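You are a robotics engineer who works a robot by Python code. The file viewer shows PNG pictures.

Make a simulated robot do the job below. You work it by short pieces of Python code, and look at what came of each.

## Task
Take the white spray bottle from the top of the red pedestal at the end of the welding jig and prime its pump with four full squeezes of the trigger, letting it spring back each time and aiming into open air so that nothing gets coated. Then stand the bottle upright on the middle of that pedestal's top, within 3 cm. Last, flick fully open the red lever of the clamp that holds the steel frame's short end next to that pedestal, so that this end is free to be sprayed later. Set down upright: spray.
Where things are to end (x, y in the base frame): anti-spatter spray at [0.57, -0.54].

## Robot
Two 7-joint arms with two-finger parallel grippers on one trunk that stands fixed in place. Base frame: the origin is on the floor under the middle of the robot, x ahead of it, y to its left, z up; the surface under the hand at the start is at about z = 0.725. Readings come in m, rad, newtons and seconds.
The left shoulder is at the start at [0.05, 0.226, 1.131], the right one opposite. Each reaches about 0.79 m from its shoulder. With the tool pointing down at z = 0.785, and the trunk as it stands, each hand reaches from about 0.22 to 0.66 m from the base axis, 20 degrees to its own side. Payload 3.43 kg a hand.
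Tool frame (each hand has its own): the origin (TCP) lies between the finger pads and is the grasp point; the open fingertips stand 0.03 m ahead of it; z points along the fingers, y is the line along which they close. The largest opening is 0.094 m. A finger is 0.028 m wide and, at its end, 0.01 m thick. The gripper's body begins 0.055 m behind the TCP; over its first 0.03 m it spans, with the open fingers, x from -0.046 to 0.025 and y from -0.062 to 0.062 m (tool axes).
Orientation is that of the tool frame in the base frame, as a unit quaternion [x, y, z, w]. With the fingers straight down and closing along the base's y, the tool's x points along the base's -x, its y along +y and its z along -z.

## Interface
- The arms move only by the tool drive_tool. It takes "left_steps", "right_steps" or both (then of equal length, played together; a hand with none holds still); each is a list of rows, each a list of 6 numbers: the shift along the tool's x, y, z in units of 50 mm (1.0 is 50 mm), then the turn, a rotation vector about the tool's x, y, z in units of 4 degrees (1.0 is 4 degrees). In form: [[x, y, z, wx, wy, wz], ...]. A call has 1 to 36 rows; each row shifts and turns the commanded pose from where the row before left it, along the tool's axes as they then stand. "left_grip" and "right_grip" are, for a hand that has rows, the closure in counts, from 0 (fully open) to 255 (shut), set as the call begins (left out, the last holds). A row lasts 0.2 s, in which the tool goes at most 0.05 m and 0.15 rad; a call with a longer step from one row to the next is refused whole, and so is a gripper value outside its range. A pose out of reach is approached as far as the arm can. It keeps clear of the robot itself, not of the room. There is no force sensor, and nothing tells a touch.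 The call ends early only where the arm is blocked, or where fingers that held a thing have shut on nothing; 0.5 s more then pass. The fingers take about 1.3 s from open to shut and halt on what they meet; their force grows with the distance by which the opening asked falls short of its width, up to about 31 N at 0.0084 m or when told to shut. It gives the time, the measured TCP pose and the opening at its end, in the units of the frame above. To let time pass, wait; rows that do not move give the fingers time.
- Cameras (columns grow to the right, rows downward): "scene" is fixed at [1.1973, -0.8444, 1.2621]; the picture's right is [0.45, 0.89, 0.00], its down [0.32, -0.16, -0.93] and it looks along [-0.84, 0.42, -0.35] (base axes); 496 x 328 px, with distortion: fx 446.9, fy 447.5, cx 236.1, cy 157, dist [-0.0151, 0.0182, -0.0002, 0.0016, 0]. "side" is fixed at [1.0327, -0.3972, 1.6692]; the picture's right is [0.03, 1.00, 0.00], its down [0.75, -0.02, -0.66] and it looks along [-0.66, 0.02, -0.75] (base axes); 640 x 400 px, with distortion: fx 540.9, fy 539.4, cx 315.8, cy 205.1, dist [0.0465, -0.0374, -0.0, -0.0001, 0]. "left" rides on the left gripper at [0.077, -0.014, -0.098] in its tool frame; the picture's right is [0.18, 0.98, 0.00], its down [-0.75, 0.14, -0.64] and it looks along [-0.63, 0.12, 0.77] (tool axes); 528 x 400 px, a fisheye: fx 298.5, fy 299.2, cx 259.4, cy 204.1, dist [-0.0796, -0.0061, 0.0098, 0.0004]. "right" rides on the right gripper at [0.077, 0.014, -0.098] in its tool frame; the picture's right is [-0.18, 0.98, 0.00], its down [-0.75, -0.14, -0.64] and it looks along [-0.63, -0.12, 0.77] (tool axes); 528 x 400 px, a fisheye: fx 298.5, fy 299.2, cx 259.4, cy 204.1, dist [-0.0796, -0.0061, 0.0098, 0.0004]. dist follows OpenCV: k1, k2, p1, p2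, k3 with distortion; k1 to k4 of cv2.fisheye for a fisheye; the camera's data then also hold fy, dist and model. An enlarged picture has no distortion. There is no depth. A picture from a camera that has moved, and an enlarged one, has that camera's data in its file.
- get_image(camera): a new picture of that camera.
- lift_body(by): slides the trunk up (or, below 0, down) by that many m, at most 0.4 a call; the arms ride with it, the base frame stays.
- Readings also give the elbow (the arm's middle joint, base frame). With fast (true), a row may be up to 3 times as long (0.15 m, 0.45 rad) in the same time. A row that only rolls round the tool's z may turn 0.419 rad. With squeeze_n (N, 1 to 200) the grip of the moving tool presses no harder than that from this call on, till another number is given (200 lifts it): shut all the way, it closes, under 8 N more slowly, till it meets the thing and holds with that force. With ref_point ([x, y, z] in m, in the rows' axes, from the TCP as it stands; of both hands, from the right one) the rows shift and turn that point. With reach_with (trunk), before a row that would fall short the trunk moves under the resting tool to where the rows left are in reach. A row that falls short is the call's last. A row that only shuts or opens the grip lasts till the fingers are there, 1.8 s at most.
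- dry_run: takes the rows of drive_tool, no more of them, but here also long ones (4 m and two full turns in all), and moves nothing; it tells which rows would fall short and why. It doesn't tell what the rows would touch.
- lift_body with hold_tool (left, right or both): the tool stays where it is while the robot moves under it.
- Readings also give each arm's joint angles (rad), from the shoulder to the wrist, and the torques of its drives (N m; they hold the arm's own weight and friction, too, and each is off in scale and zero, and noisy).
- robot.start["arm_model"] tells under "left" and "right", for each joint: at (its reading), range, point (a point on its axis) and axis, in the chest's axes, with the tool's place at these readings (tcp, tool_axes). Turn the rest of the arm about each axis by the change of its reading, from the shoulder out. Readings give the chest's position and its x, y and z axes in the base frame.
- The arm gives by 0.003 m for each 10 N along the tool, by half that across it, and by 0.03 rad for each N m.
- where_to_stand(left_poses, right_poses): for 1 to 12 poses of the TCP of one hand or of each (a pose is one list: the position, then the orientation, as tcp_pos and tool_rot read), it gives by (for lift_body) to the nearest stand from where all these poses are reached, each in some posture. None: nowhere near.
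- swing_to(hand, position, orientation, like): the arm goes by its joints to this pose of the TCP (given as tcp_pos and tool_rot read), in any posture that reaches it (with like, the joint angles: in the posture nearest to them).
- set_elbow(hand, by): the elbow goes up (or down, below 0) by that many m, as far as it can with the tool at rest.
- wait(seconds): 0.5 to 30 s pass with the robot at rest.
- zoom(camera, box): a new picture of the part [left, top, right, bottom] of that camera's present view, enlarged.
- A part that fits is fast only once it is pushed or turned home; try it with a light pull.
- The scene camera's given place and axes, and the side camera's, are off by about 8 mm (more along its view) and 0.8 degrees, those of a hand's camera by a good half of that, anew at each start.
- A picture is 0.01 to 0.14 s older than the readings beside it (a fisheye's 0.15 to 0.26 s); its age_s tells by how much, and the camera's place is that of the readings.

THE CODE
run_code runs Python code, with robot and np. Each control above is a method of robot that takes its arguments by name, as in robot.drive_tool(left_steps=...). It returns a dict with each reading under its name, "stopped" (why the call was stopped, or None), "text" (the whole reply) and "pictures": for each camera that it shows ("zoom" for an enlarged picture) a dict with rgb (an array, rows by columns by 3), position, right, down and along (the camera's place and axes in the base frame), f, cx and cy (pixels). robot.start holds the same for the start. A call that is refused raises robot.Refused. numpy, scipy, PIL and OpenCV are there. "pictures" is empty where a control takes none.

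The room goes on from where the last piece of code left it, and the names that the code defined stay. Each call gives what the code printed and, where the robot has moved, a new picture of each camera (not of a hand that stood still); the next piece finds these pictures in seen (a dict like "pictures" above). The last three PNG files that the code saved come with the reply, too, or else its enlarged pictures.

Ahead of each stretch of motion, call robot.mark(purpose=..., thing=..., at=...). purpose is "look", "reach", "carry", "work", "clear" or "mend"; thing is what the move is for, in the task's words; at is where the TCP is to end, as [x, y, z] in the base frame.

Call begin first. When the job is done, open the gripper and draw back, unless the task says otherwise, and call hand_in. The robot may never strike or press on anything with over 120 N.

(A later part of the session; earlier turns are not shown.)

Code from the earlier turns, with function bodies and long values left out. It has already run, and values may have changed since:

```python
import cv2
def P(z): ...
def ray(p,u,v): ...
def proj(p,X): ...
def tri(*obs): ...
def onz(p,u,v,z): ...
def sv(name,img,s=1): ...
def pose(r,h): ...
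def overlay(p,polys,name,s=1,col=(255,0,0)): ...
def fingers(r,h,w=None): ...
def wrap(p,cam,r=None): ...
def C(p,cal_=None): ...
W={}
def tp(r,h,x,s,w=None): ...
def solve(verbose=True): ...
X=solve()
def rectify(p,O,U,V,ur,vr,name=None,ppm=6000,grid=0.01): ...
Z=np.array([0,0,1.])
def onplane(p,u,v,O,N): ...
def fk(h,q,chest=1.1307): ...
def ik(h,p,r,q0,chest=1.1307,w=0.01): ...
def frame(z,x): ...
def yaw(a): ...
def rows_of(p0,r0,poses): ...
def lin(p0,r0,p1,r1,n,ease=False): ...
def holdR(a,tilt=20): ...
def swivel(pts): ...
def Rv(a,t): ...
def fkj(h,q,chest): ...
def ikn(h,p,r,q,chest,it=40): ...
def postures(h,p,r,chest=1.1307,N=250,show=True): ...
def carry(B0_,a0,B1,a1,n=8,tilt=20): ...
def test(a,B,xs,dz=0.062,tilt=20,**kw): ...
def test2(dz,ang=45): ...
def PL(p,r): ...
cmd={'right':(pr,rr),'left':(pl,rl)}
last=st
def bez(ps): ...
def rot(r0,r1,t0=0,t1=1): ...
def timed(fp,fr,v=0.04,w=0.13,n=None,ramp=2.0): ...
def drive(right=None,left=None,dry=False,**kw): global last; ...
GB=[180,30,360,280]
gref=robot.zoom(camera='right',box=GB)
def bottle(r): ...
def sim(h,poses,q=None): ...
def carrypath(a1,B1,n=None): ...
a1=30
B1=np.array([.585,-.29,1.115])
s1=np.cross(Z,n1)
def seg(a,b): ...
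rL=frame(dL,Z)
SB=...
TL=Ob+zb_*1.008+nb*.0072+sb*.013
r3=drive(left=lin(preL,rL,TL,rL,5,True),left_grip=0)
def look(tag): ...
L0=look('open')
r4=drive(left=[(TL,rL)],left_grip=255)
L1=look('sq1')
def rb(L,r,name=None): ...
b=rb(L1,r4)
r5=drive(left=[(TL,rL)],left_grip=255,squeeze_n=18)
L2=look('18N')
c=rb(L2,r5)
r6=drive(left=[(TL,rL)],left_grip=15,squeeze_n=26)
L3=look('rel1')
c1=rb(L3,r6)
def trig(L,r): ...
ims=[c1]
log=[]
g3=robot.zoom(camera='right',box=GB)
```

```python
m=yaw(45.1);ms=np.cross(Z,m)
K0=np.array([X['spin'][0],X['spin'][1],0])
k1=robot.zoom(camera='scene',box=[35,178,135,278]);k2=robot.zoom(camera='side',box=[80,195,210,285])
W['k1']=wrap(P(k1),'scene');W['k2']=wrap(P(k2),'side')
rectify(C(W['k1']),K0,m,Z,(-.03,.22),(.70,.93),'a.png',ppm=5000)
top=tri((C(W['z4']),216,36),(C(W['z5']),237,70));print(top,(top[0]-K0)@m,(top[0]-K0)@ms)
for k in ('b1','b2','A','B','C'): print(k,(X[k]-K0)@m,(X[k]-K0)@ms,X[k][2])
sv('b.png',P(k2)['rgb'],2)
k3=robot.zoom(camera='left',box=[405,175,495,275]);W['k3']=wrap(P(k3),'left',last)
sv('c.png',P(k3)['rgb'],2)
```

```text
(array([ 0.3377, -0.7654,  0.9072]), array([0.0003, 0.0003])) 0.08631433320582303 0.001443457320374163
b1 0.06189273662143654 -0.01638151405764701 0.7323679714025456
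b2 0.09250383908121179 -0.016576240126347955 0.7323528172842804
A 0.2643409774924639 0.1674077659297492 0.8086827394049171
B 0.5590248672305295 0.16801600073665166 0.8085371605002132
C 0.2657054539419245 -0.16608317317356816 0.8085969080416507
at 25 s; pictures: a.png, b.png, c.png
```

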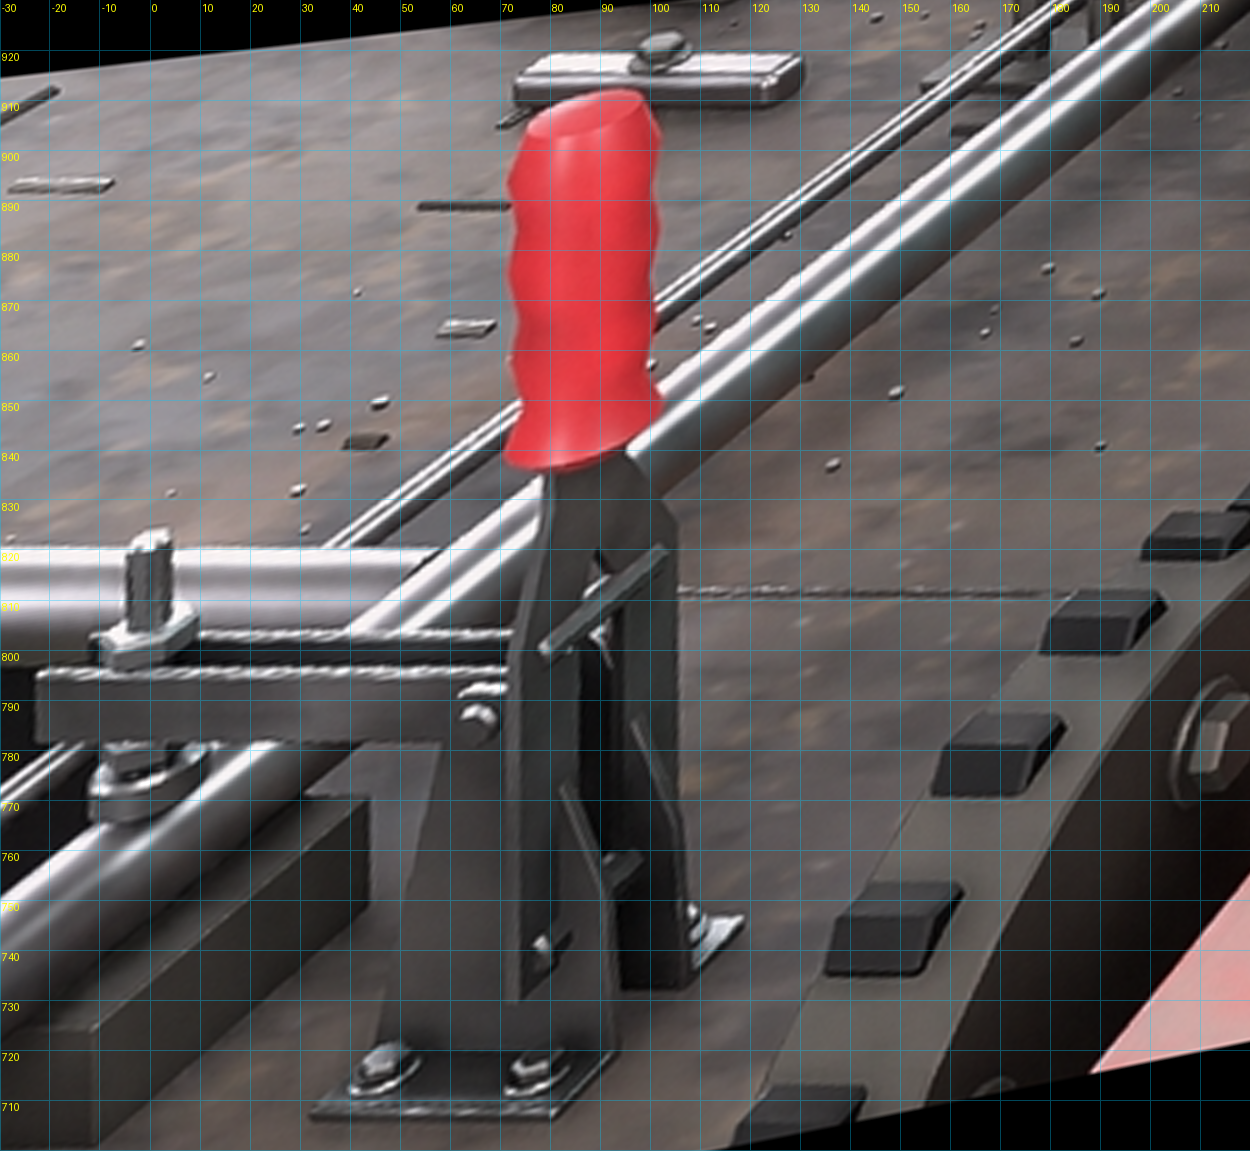

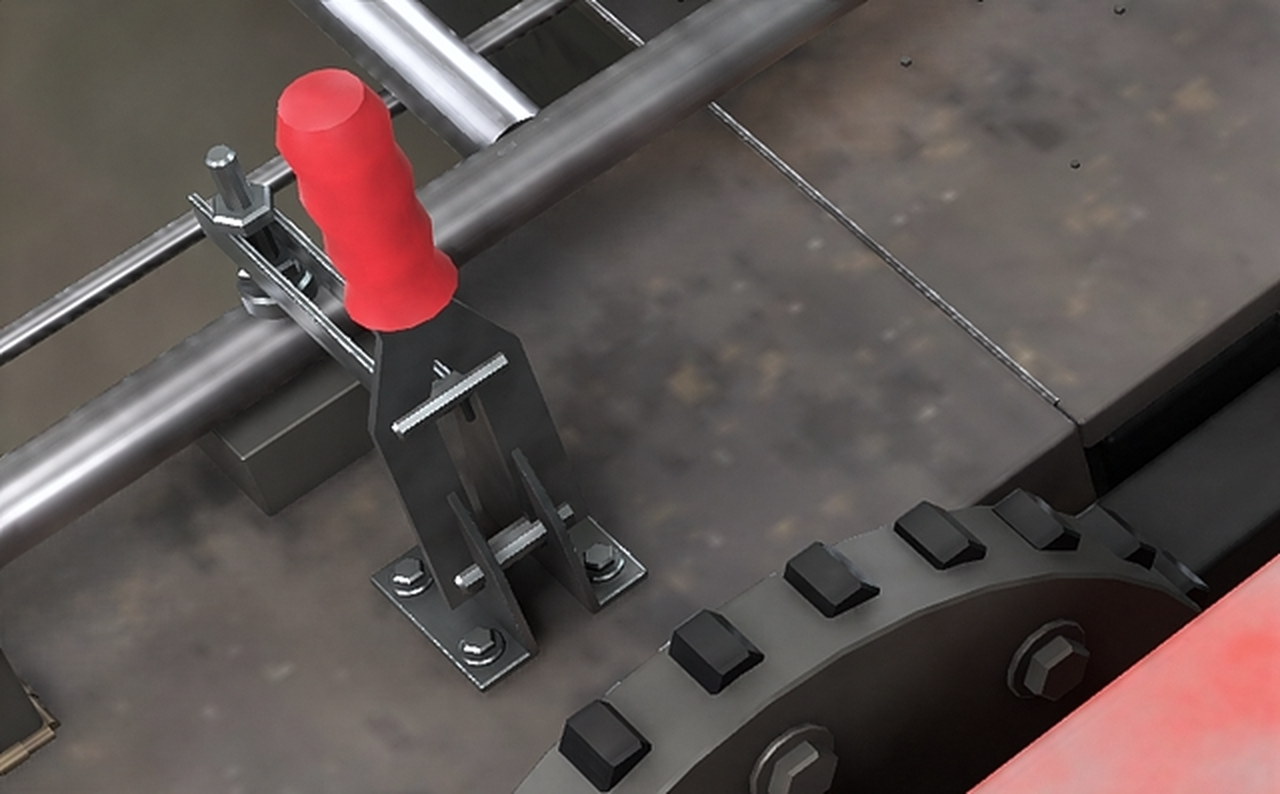

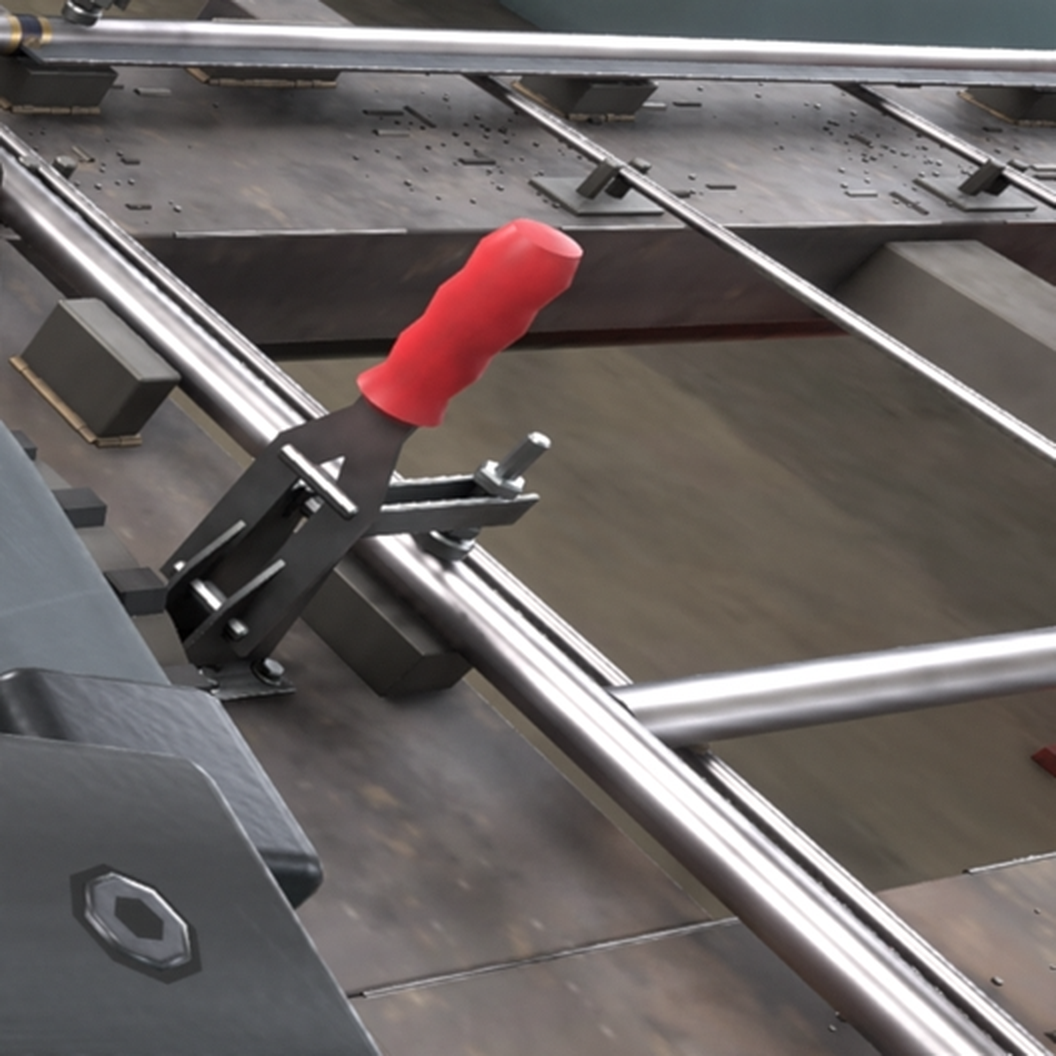

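```python
a2=-45;n2=yaw(a2)
B2=np.array([.569,-.537,1.0755])-n2*.0036
k=0.19*np.sin(np.radians(20));Wa=B1-k*yaw(a1);Wb=B2-k*n2
def fp(t):
    p=Wa+(Wb-Wa)*t+k*yaw(a1+(a2-a1)*t);p[2]=B1[2]-(B1[2]-B2[2]-0.014)*t**4;return p
R2=holdR(a2)
Rp=timed(fp,lambda t:holdR(a1+(a2-a1)*t),v=0.025,w=0.12,ramp=2.5)
Rp+=[(B2+Z*d,R2) for d in (.008,.004,.0015,0)]
Lp=timed(bez([TL,TL+s1*.15]),rot(rL,rL),v=0.035)
Rp=[cmd['right']]*3+Rp;Lp+=[Lp[-1]]*(len(Rp)-len(Lp))
d=drive(right=Rp,left=Lp,dry=True);print(len(Rp),d)
if d=='every row is in reach':
    robot.mark(purpose='carry',thing='white spray bottle',at=[float(v) for v in B2])
    r8=drive(right=Rp,left=Lp)
    Ob,Rb=bottle(r8);print(Ob+Rb.apply(Z)*.8086,Rb.apply(Z))
    e1=robot.zoom(camera='scene',box=[150,90,340,290]);e2=robot.zoom(camera='scene',box=[190,215,295,285]);e3=robot.zoom(camera='right',box=GB)
```

```text
21 every row is in reach
right t 29.6 pos [ 0.5677 -0.5347  1.0753] err mm [ 1.2 -0.2 -0.2] rot deg [ 0.09 -0.22  0.03] w 0.0284 q [1.806, 0.037, 1.531, 0.934, 1.473, 1.391, -0.206] tq [18.0, -2.3, -6.96, -0.68, 0.06, -0.87, 0.04]
left t 29.6 pos [ 0.5109 -0.1425  1.0485] err mm [-1.4  0.   1.1] rot deg [-0.01 -0.18 -0.02] w 0.0941 q [1.7, 0.258, -1.998, 1.695, -0.75, -0.525, -0.668] tq [13.05, 0.17, 7.19, -0.31, -0.2, -0.71, -0.01]
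[ 0.5703 -0.5355  0.8088] [-0.0007 -0.0056  1.    ]
at 30 s; pictures: scene, right, left, side, 159_zoom.png, 160_zoom.png, 161_zoom.png
```

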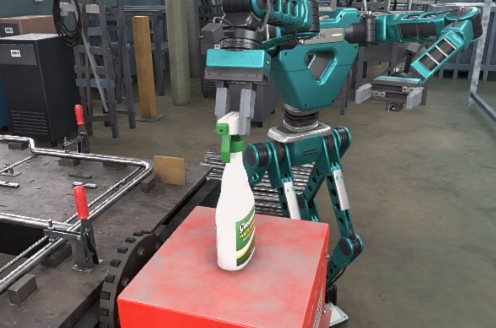

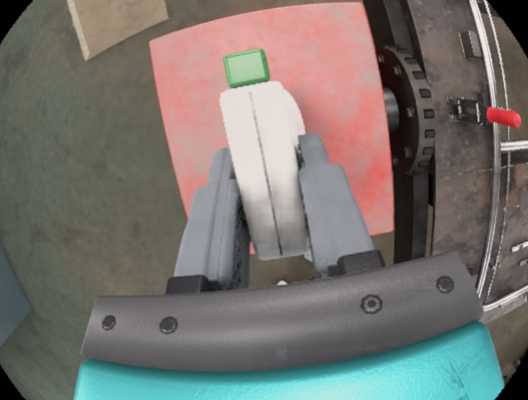

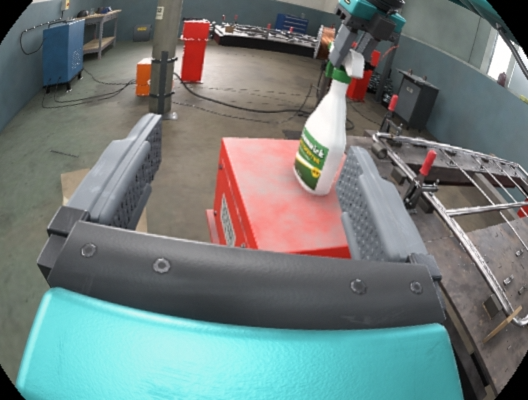

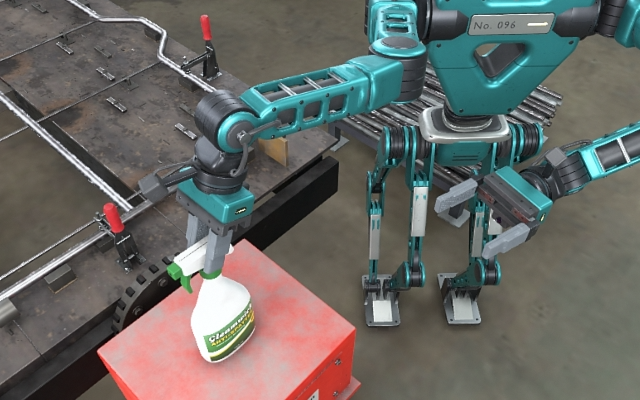

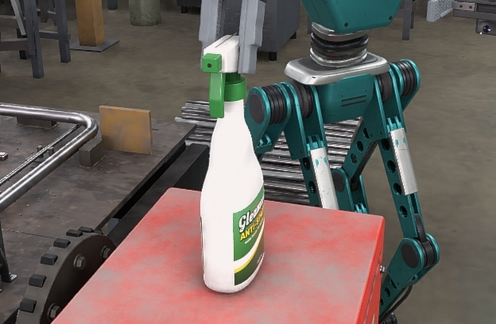

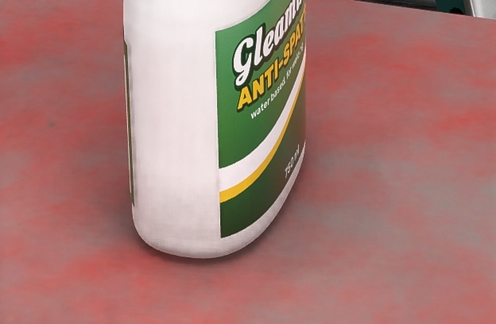

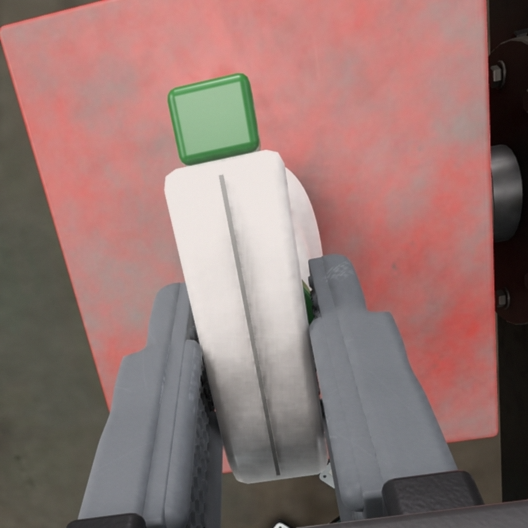

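```python
k4=robot.zoom(camera='right',box=[385,45,528,180]);W['k4']=wrap(P(k4),'right',r8)
def KP(a,b,z): return K0+m*a+ms*b+Z*z
# the tooth nearest the clamp's mid-plane
t=tri((C(W['z4']),346,214),(C(W['z5']),489,305));print(t,(t[0]-K0)@m,(t[0]-K0)@ms)
t=tri((C(W['z4']),324,252),(C(W['z5']),430,341));print(t,(t[0]-K0)@m,(t[0]-K0)@ms)
t=tri((C(W['z4']),239,248),(C(W['z5']),306,311));print('pin',t,(t[0]-K0)@m,(t[0]-K0)@ms)
PV=KP(.088,.001,.752)
def hd(th): return m*np.sin(np.radians(th))+Z*np.cos(np.radians(th))
def hn(th): return m*np.cos(np.radians(th))-Z*np.sin(np.radians(th))
pol=[[PV,PV+hd(th)*.155] for th in (0,30,60)]
overlay(C(W['k4']),pol+[[X['spin']],[X['b1']],[X['b2']]],'a.png',1.6);overlay(C(W['z4']),pol,'b.png',2)
R3=holdR(-45,22)
def tcp_for(th,gap=0.0,rad=.128):
    edge=PV+hd(th)*rad-hn(th)*(.014+gap)
    return edge-m*.010-R3.apply([0,0,.03])
up=B2+Z*.05-n2*.012
Kpre=tcp_for(0,.014)
p1=lin(B2,R2,up,R2,3,True)
p2=timed(bez([up,up+(Kpre-up)*[.7,.7,0]+Z*.01,Kpre+Z*.2,Kpre+Z*.1,Kpre]),rot(R2,R3))
p3=[(tcp_for(th),R3) for th in np.arange(0,70,6)]
print(Kpre,len(p2),drive(right=p1+p2+p3,dry=True))
for p,q in p2: tip=p+q.apply([0,0,.03]);print(np.array([(tip-K0)@m,(tip-K0)@ms,tip[2]]).round(3),end=' ')
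print(sim('right',p1+p2+p3)[[-12,-1]].round(2))
```

```text
(array([ 0.343 , -0.693 ,  0.7471]), array([0.0038, 0.0038])) 0.14133995204042032 0.04876698597794821
(array([ 0.3579, -0.718 ,  0.7341]), array([0.0009, 0.0009])) 0.1341584761643994 0.020594750420437853
pin (array([ 0.3509, -0.7738,  0.7511]), array([0.0008, 0.0008])) 0.08960511061997499 -0.013843078936828783
[ 0.3045 -0.7835  0.9078] 15 every row is in reach
[0.402 0.004 1.098] [0.373 0.004 1.099] [0.334 0.004 1.099] [0.295 0.003 1.098] [0.256 0.003 1.097] [0.217 0.003 1.093] [0.179 0.002 1.086] [0.142 0.002 1.074] [0.108 0.002 1.056] [0.08  0.002 1.03 ] [0.062 0.001 0.995] [0.053 0.001 0.958] [0.05  0.001 0.919] [0.05  0.001 0.89 ] [0.05  0.001 0.88 ] [[ 1.69  0.7   1.86  1.    1.62  1.09 -0.99  0.27 -0.44  1.15]
 [ 1.59  0.4   2.    1.17  1.7   0.92 -0.91  0.32 -0.36  1.13]]
at 30 s; pictures: scene, side, a.png, b.png
```

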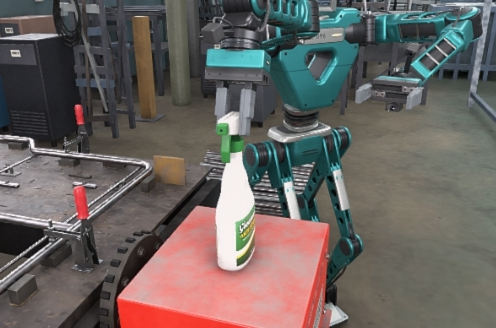

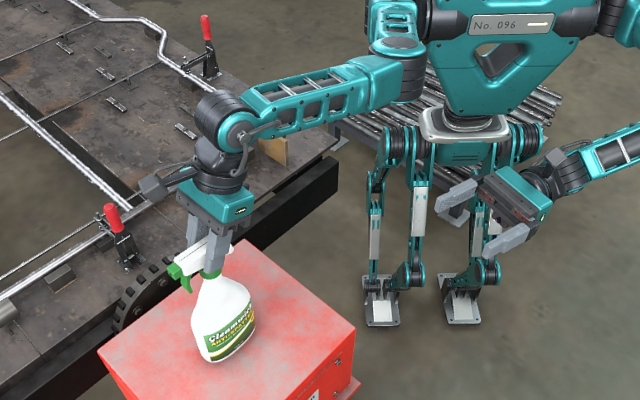

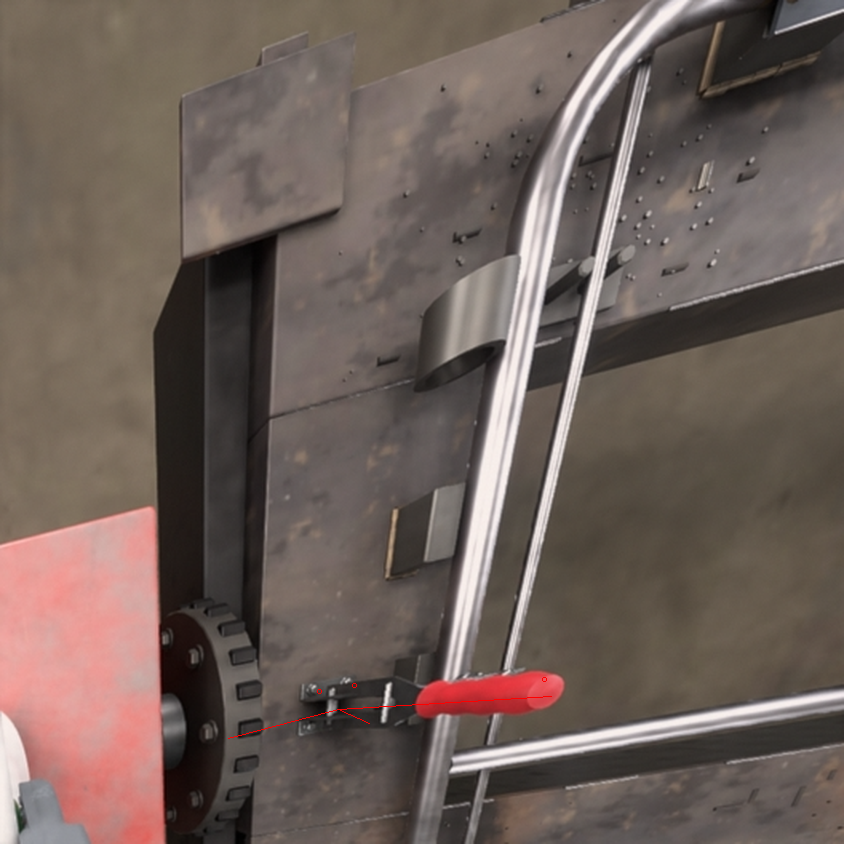

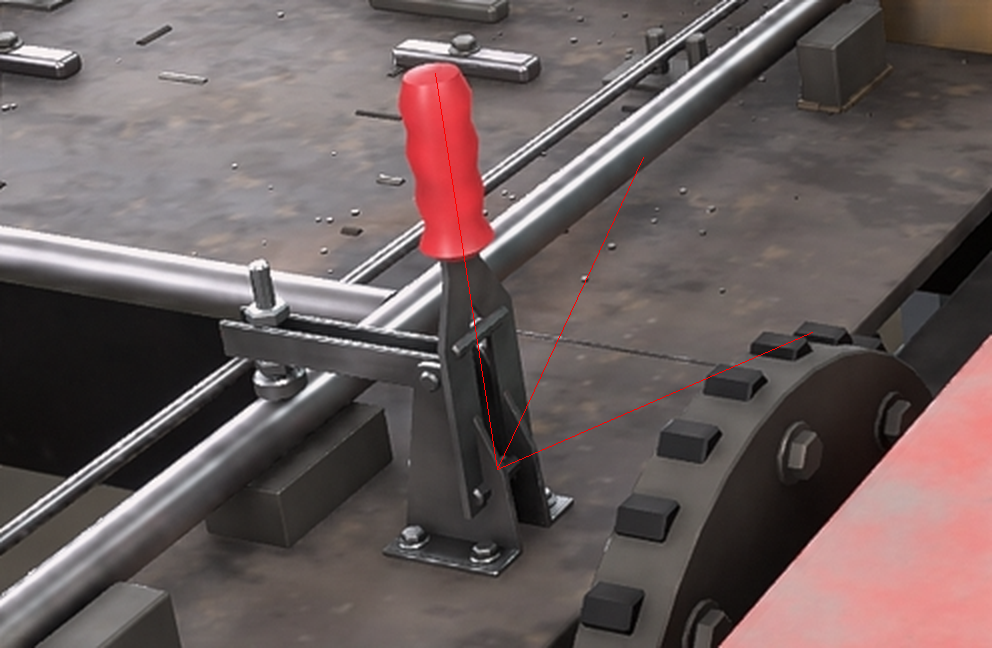

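```python
up=B2+Z*.055-n2*.012
p1=lin(B2,R2,up,R2,3,True)
p2=timed(bez([up,up+(Kpre-up)*[.6,.6,0]+Z*.005,Kpre+Z*.16,Kpre+Z*.09,Kpre]),rot(R2,R3))
robot.mark(purpose='clear',thing='white spray bottle',at=[float(v) for v in up])
r=drive(right=[(B2,R2)],right_grip=95)
if r['right_gripper_width']>0.05 and not r['stopped']:
    r=drive(right=p1)
    if not r['stopped']:
        robot.mark(purpose='reach',thing='red lever of the clamp',at=[float(v) for v in Kpre])
        r9=drive(right=p2,right_grip=255)
KB1=[20,130,190,285];KB2=[60,160,220,290]
j1=robot.zoom(camera='scene',box=KB1);j2=robot.zoom(camera='side',box=KB2);j3=robot.zoom(camera='right',box=[130,40,380,280])
```

```text
right t 31.1 pos [ 0.5672 -0.5346  1.0739] err mm [ 0.7 -0.1 -1.6] rot deg [ 0.13 -0.12  0.02] w 0.0592 q [1.803, 0.038, 1.532, 0.93, 1.473, 1.389, -0.204] tq [14.58, -1.21, -5.22, -0.51, 0.05, -0.38, 0.08]
right t 32.0 pos [ 0.5571 -0.5267  1.1305] err mm [-0.9 -0.7  0. ] rot deg [ 0.09 -0.22  0.03] w 0.0592 q [1.894, 0.037, 1.484, 0.902, 1.428, 1.482, -0.188] tq [14.41, -1.52, -5.06, -0.85, 0.0, -0.32, 0.08]
right t 35.5 pos [ 0.3032 -0.7844  0.9054] err mm [-1.3 -0.9 -2.4] rot deg [ 0.1   0.09 -0.29] w 0.0001 q [1.669, 0.749, 1.852, 0.948, 1.63, 1.103, -0.981] tq [8.86, -1.86, -4.95, -0.86, 0.24, -0.15, 0.09]
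at 35 s; pictures: scene, right, left, side, 169_zoom.png, 170_zoom.png, 171_zoom.png
```

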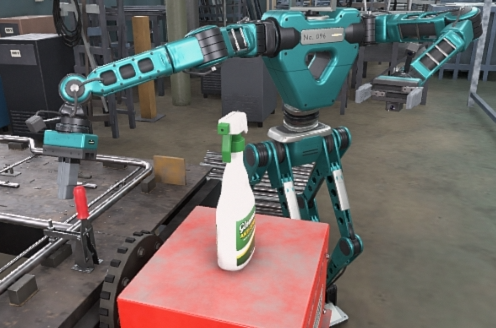

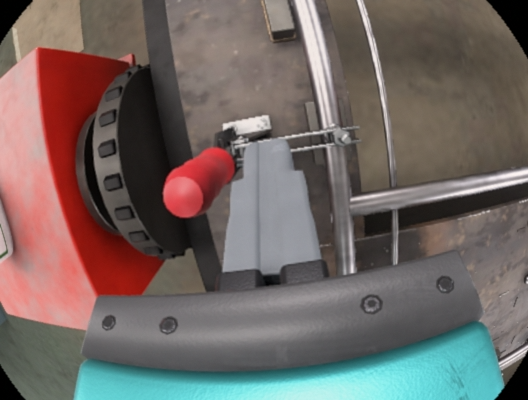

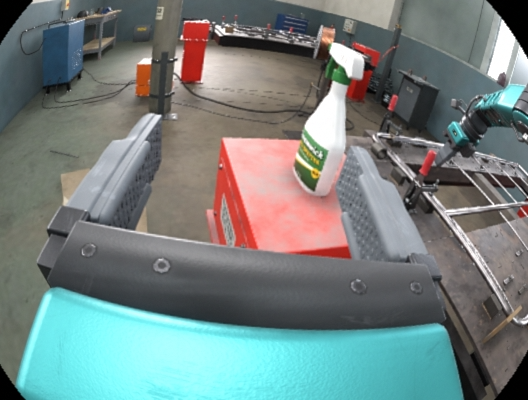

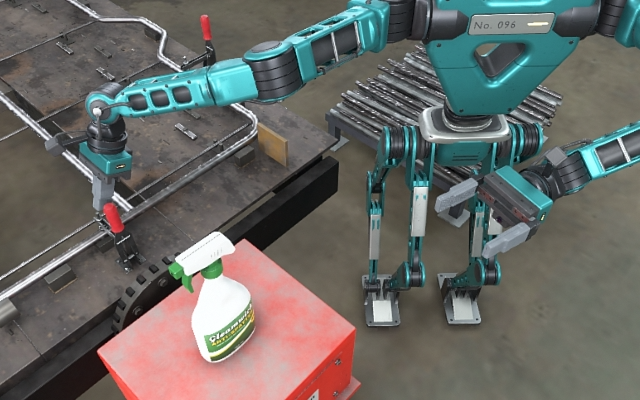

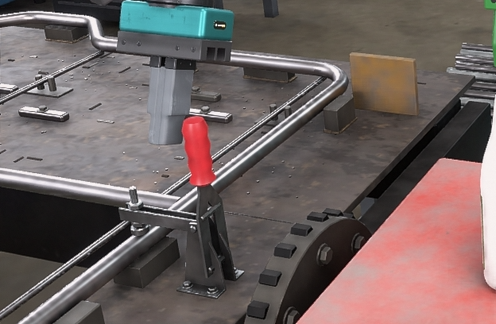

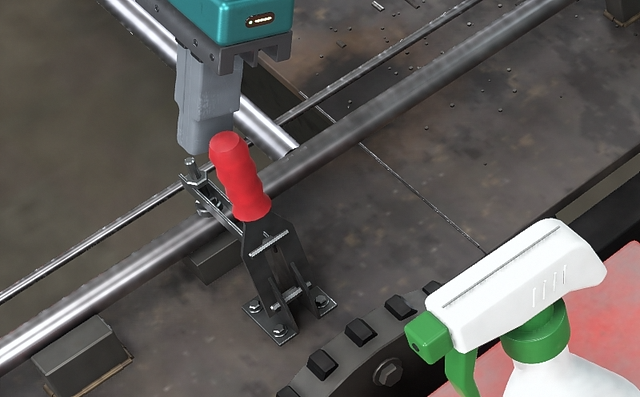

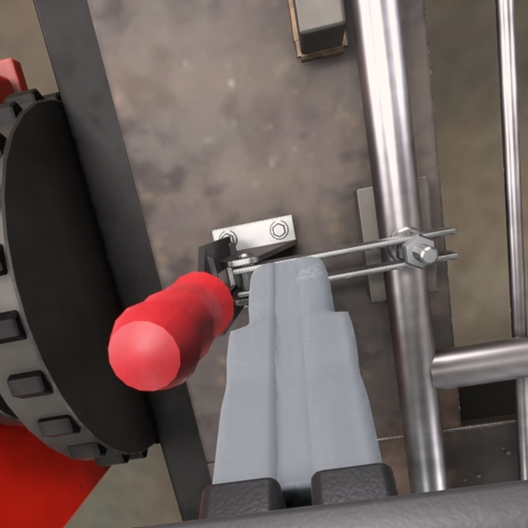

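```python
def arc(ths): return [(tcp_for(th,rad=.130),R3) for th in ths]
p3=arc([-1,3,9,17,26,35,42,45])
robot.mark(purpose='work',thing='red lever of the clamp',at=[float(v) for v in p3[-1][0]])
r10=drive(right=p3)
def klook():
    a=robot.zoom(camera='scene',box=[45,175,175,280]);b=robot.zoom(camera='side',box=[80,195,230,310]);c=robot.zoom(camera='left',box=[370,130,460,230])
    rectify(C(wrap(P(a),'scene')),K0,m,Z,(-.03,.27),(.70,.93),'a.png',ppm=4000)
    sv('b.png',P(b)['rgb'],1.5)
    rectify(C(wrap(P(c),'left',last)),K0,m,Z,(-.03,.27),(.70,.93),'c.png',ppm=3000)
    return a,b,c
J1=klook()
```

```text
right t 37.6 pos [ 0.3814 -0.7045  0.879 ] err mm [-0.7  1.  -2.6] rot deg [ 0.1   0.09 -0.29] w 0.0001 q [1.648, 0.45, 1.92, 1.178, 1.676, 0.997, -0.934] tq [11.09, -0.68, -5.35, -1.34, 0.23, -0.1, 0.11]
at 38 s; pictures: scene, right, side, a.png, b.png, c.png
```

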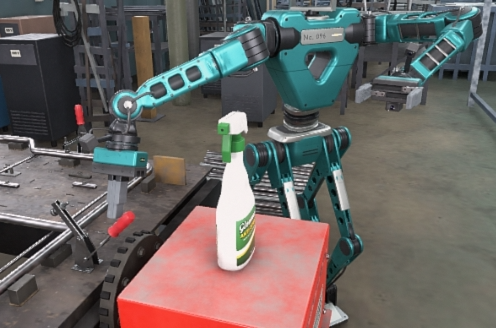

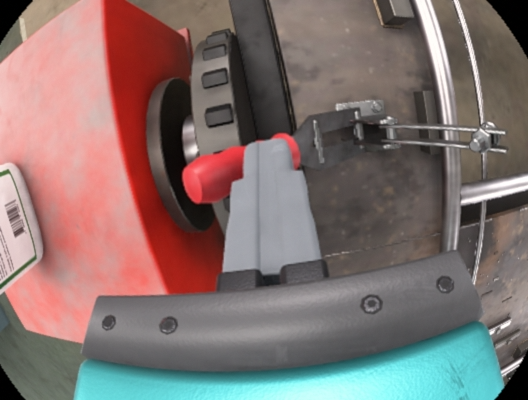

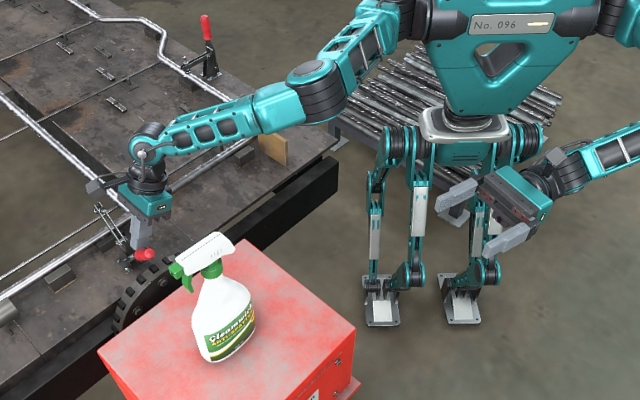

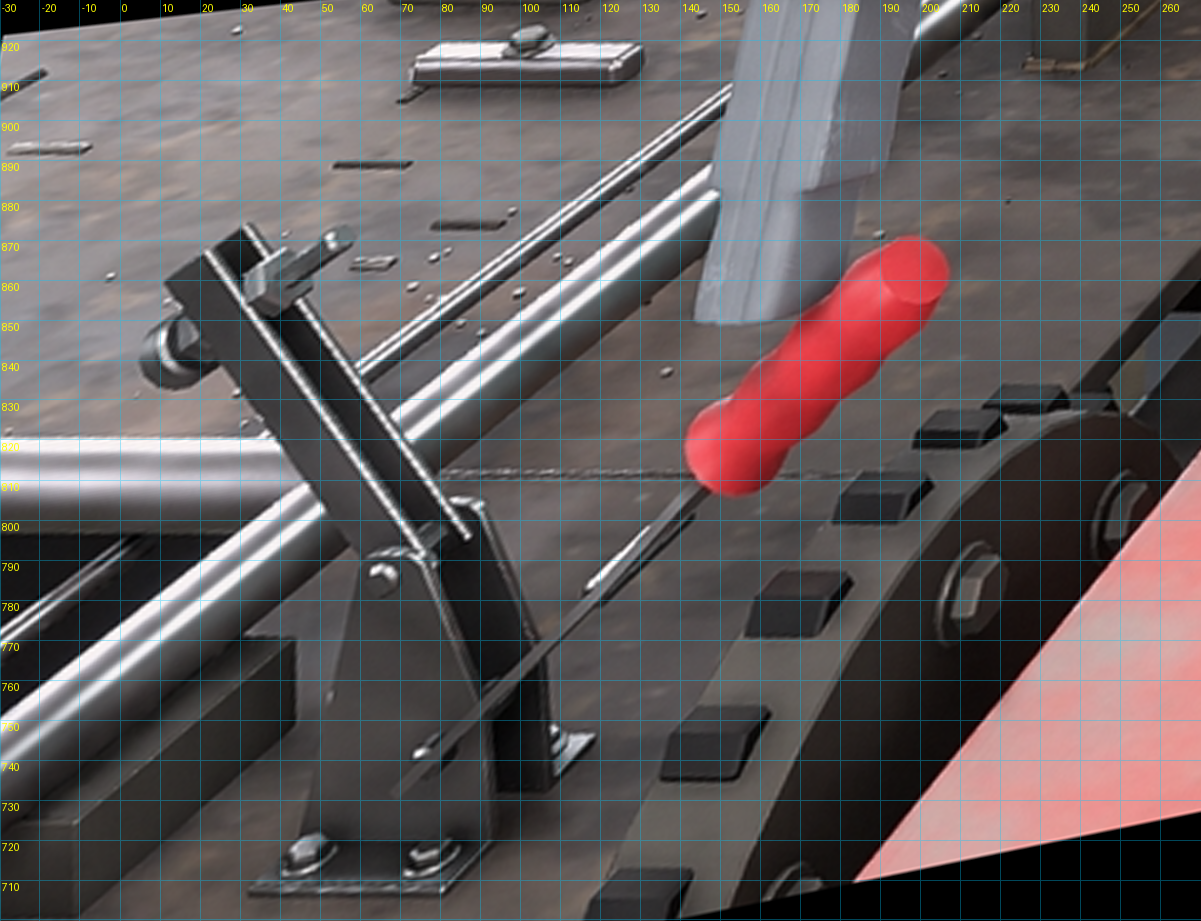

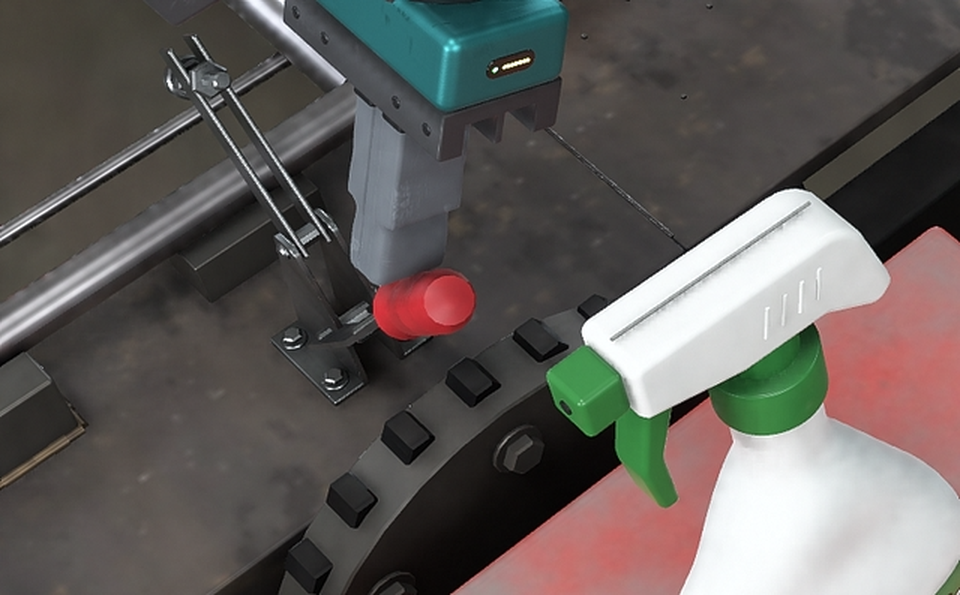

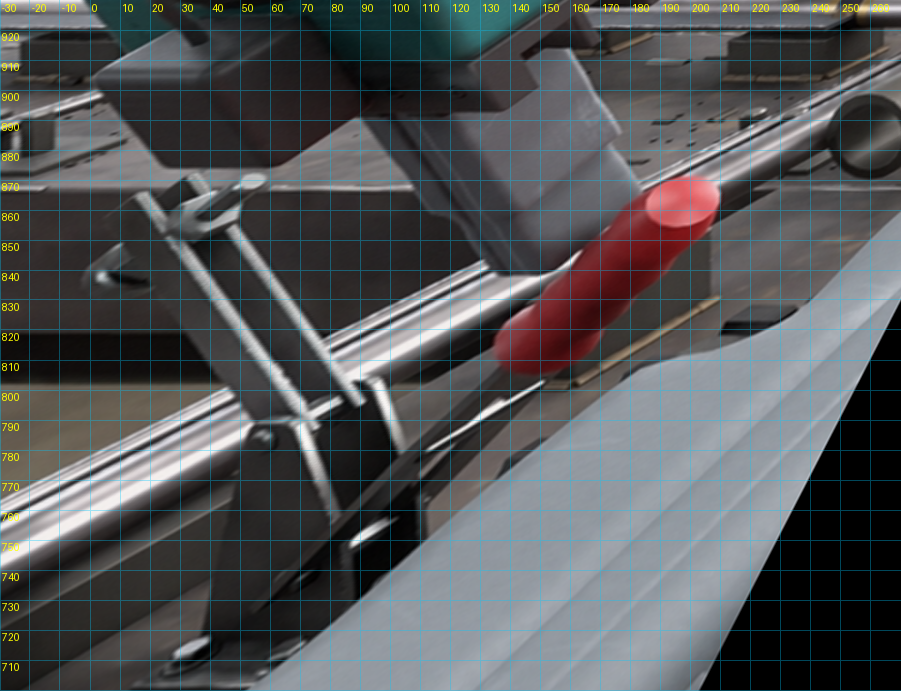

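```python
def lever_angle():
    p=C(wrap(P(robot.zoom(camera='scene',box=[45,175,175,280])),'scene'))
    ths=np.arange(25,95,.1);uv=proj(p,[PV+hd(t)*.140 for t in ths]).astype(np.float32)
    c=cv2.remap(p['rgb'],uv[None,:,0],uv[None,:,1],cv2.INTER_LINEAR)[0].astype(int)
    g=(c[:,0]-c[:,1]>60)
    return round((ths[g].min()+ths[g].max())/2,1)
ang0=lever_angle();print(ang0)
robot.mark(purpose='work',thing='red lever of the clamp',at=[float(v) for v in tcp_for(68,rad=.13)])
for th in (51,56,61,66,70,74):
    r=drive(right=arc([th]));ang=lever_angle()
    lag=(cmd['right'][0]-pose(r,'right')[0])@hn(th)
    print('  asked',th,'lever',ang,'lag mm',round(lag*1000,1))
    if r['stopped'] or lag>0.003 or (th-ang)-(45-ang0)>2.2: break
J2=klook()
```

```text
67.7
right t 38.3 pos [ 0.3901 -0.7001  0.8708] err mm [ 0.8 -1.8 -1.7] rot deg [ 0.1   0.09 -0.29] w 0.0001 q [1.63, 0.435, 1.937, 1.175, 1.682, 0.981, -0.92] tq [10.96, -1.23, -5.49, -0.66, 0.24, -0.24, 0.04]
  asked 51 lever 71.4 lag mm -0.9
at 38 s; pictures: scene, right, side, a.png, b.png, c.png
```

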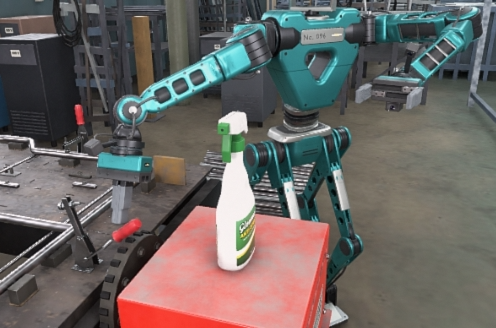

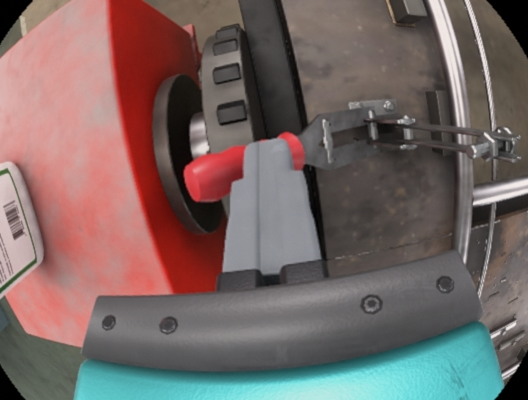

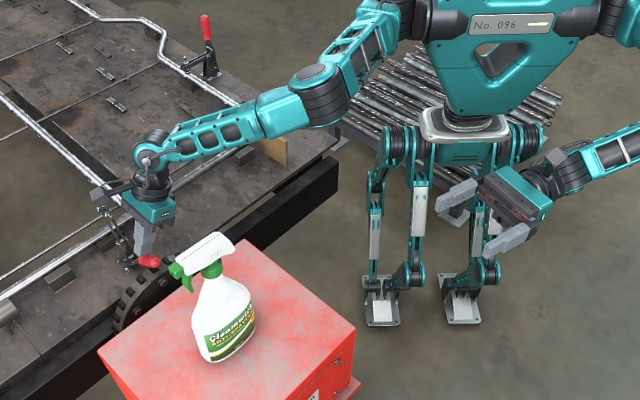

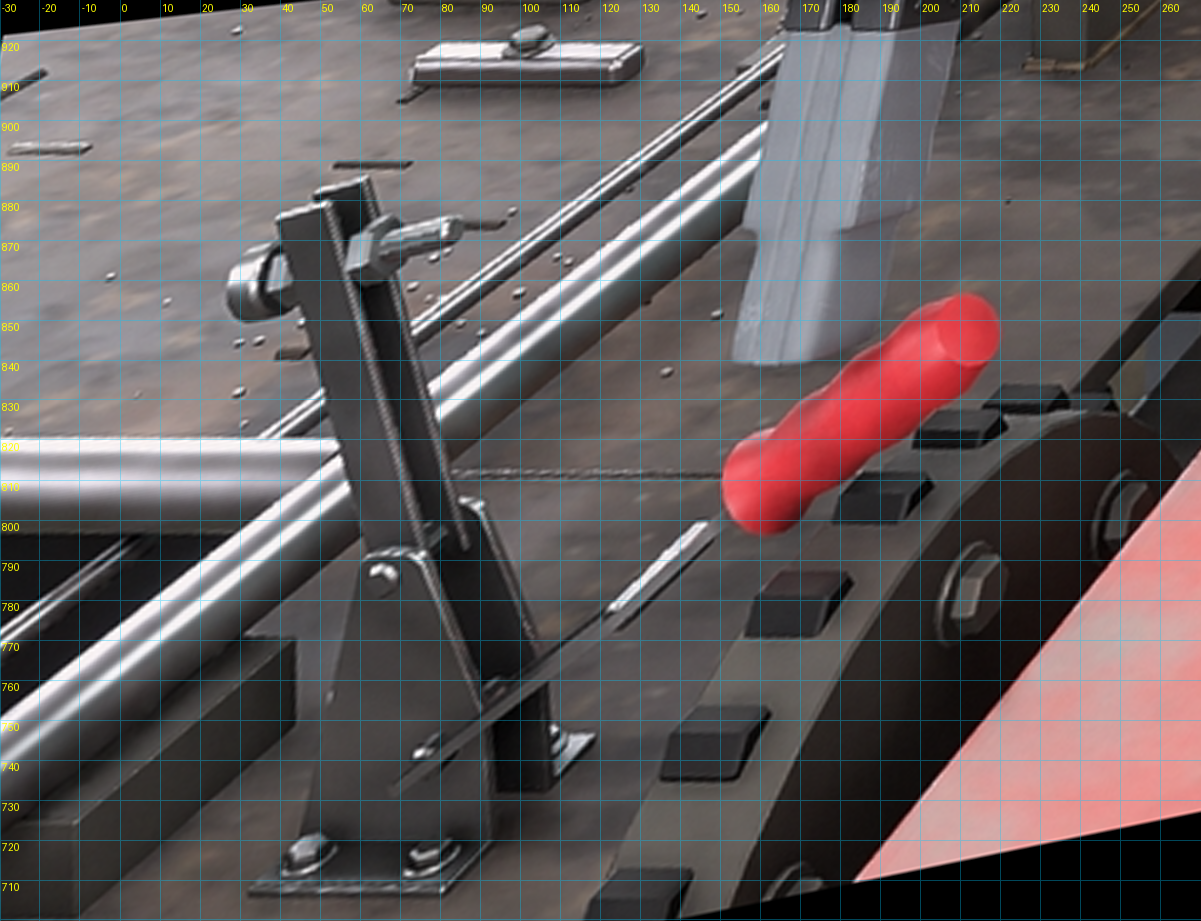

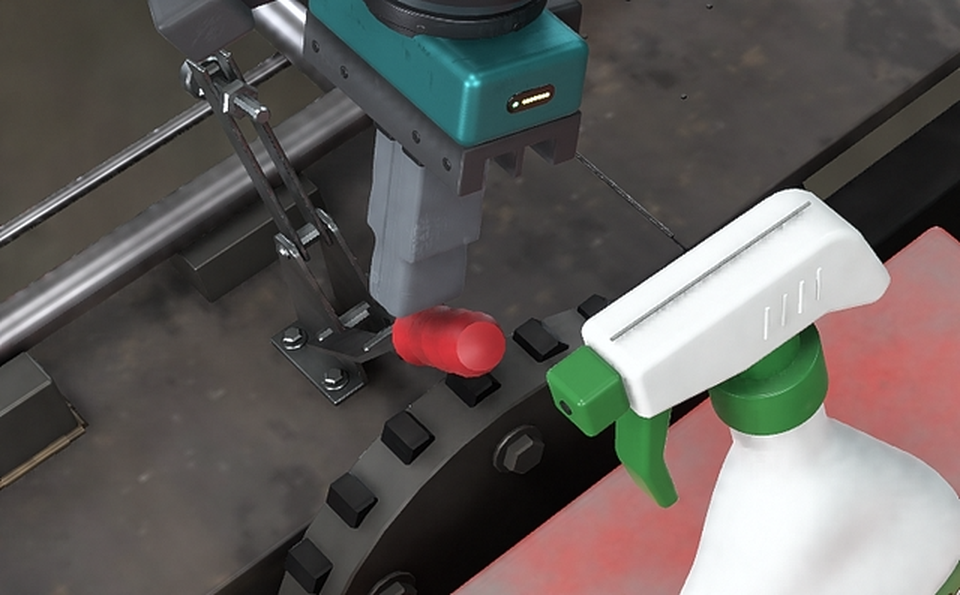

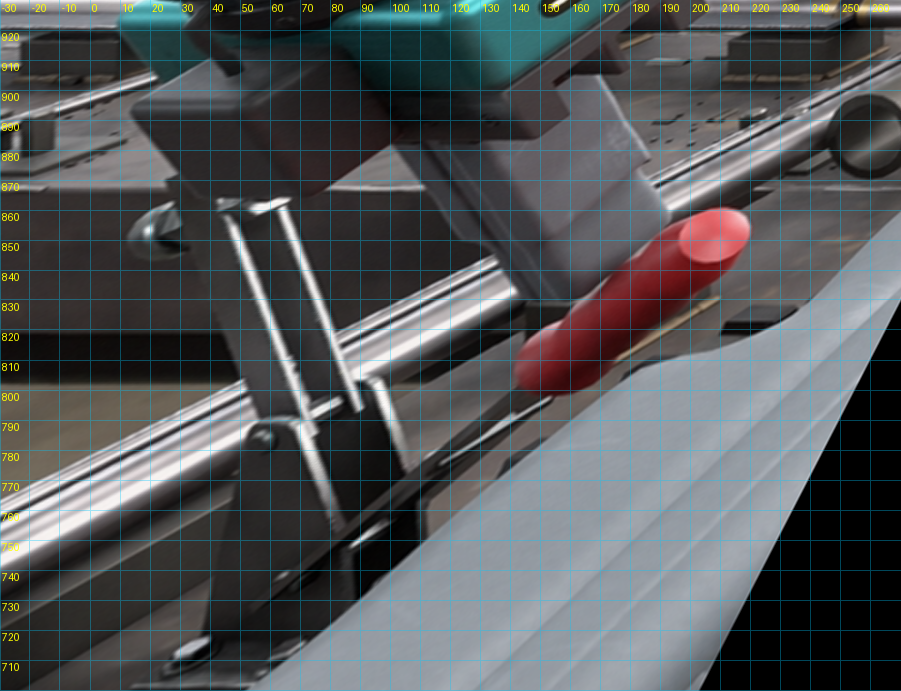

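```python
def lever_angle():
    p=C(wrap(P(robot.zoom(camera='scene',box=[45,175,175,280])),'scene'))
    ths=np.arange(25,84,.1);uv=proj(p,[PV+hd(t)*.135 for t in ths]).astype(np.float32)
    c=cv2.remap(p['rgb'],uv[None,:,0],uv[None,:,1],cv2.INTER_LINEAR)[0].astype(int)
    g=(c[:,0]-c[:,1]>60)
    return round((ths[g].min()+ths[g].max())/2,1)
ang0=lever_angle();print(ang0)
robot.mark(purpose='work',thing='red lever of the clamp',at=[float(v) for v in tcp_for(62,rad=.13)])
for th in (57.5,62,66,70):
    r=drive(right=arc([th]));ang=lever_angle()
    lag=(cmd['right'][0]-pose(r,'right')[0])@hn(th)
    print('  asked',th,'lever',ang,'lag mm',round(lag*1000,1))
    if r['stopped'] or lag>0.002 or (th-ang)-(51-ang0)>1.8: break
J3=klook()
```

```text
52.4
right t 39.0 pos [ 0.3968 -0.6918  0.8608] err mm [ 0.5 -0.5 -0.7] rot deg [ 0.1   0.09 -0.29] w 0.0001 q [1.611, 0.415, 1.957, 1.176, 1.695, 0.96, -0.911] tq [11.0, -0.51, -5.6, -1.12, 0.18, -0.15, 0.12]
  asked 57.5 lever 57.9 lag mm -0.6
right t 39.5 pos [ 0.3982 -0.6904  0.8584] err mm [-2.4 -3.4  5.2] rot deg [-0.5   0.07 -0.52] w 0.0001 q [1.602, 0.407, 1.962, 1.176, 1.702, 0.942, -0.904] tq [8.45, -3.97, -0.53, -1.14, 0.27, 1.25, 0.02]
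  asked 62 lever 58.0 lag mm 6.5
at 40 s; pictures: scene, right, left, side, a.png, b.png, c.png
```

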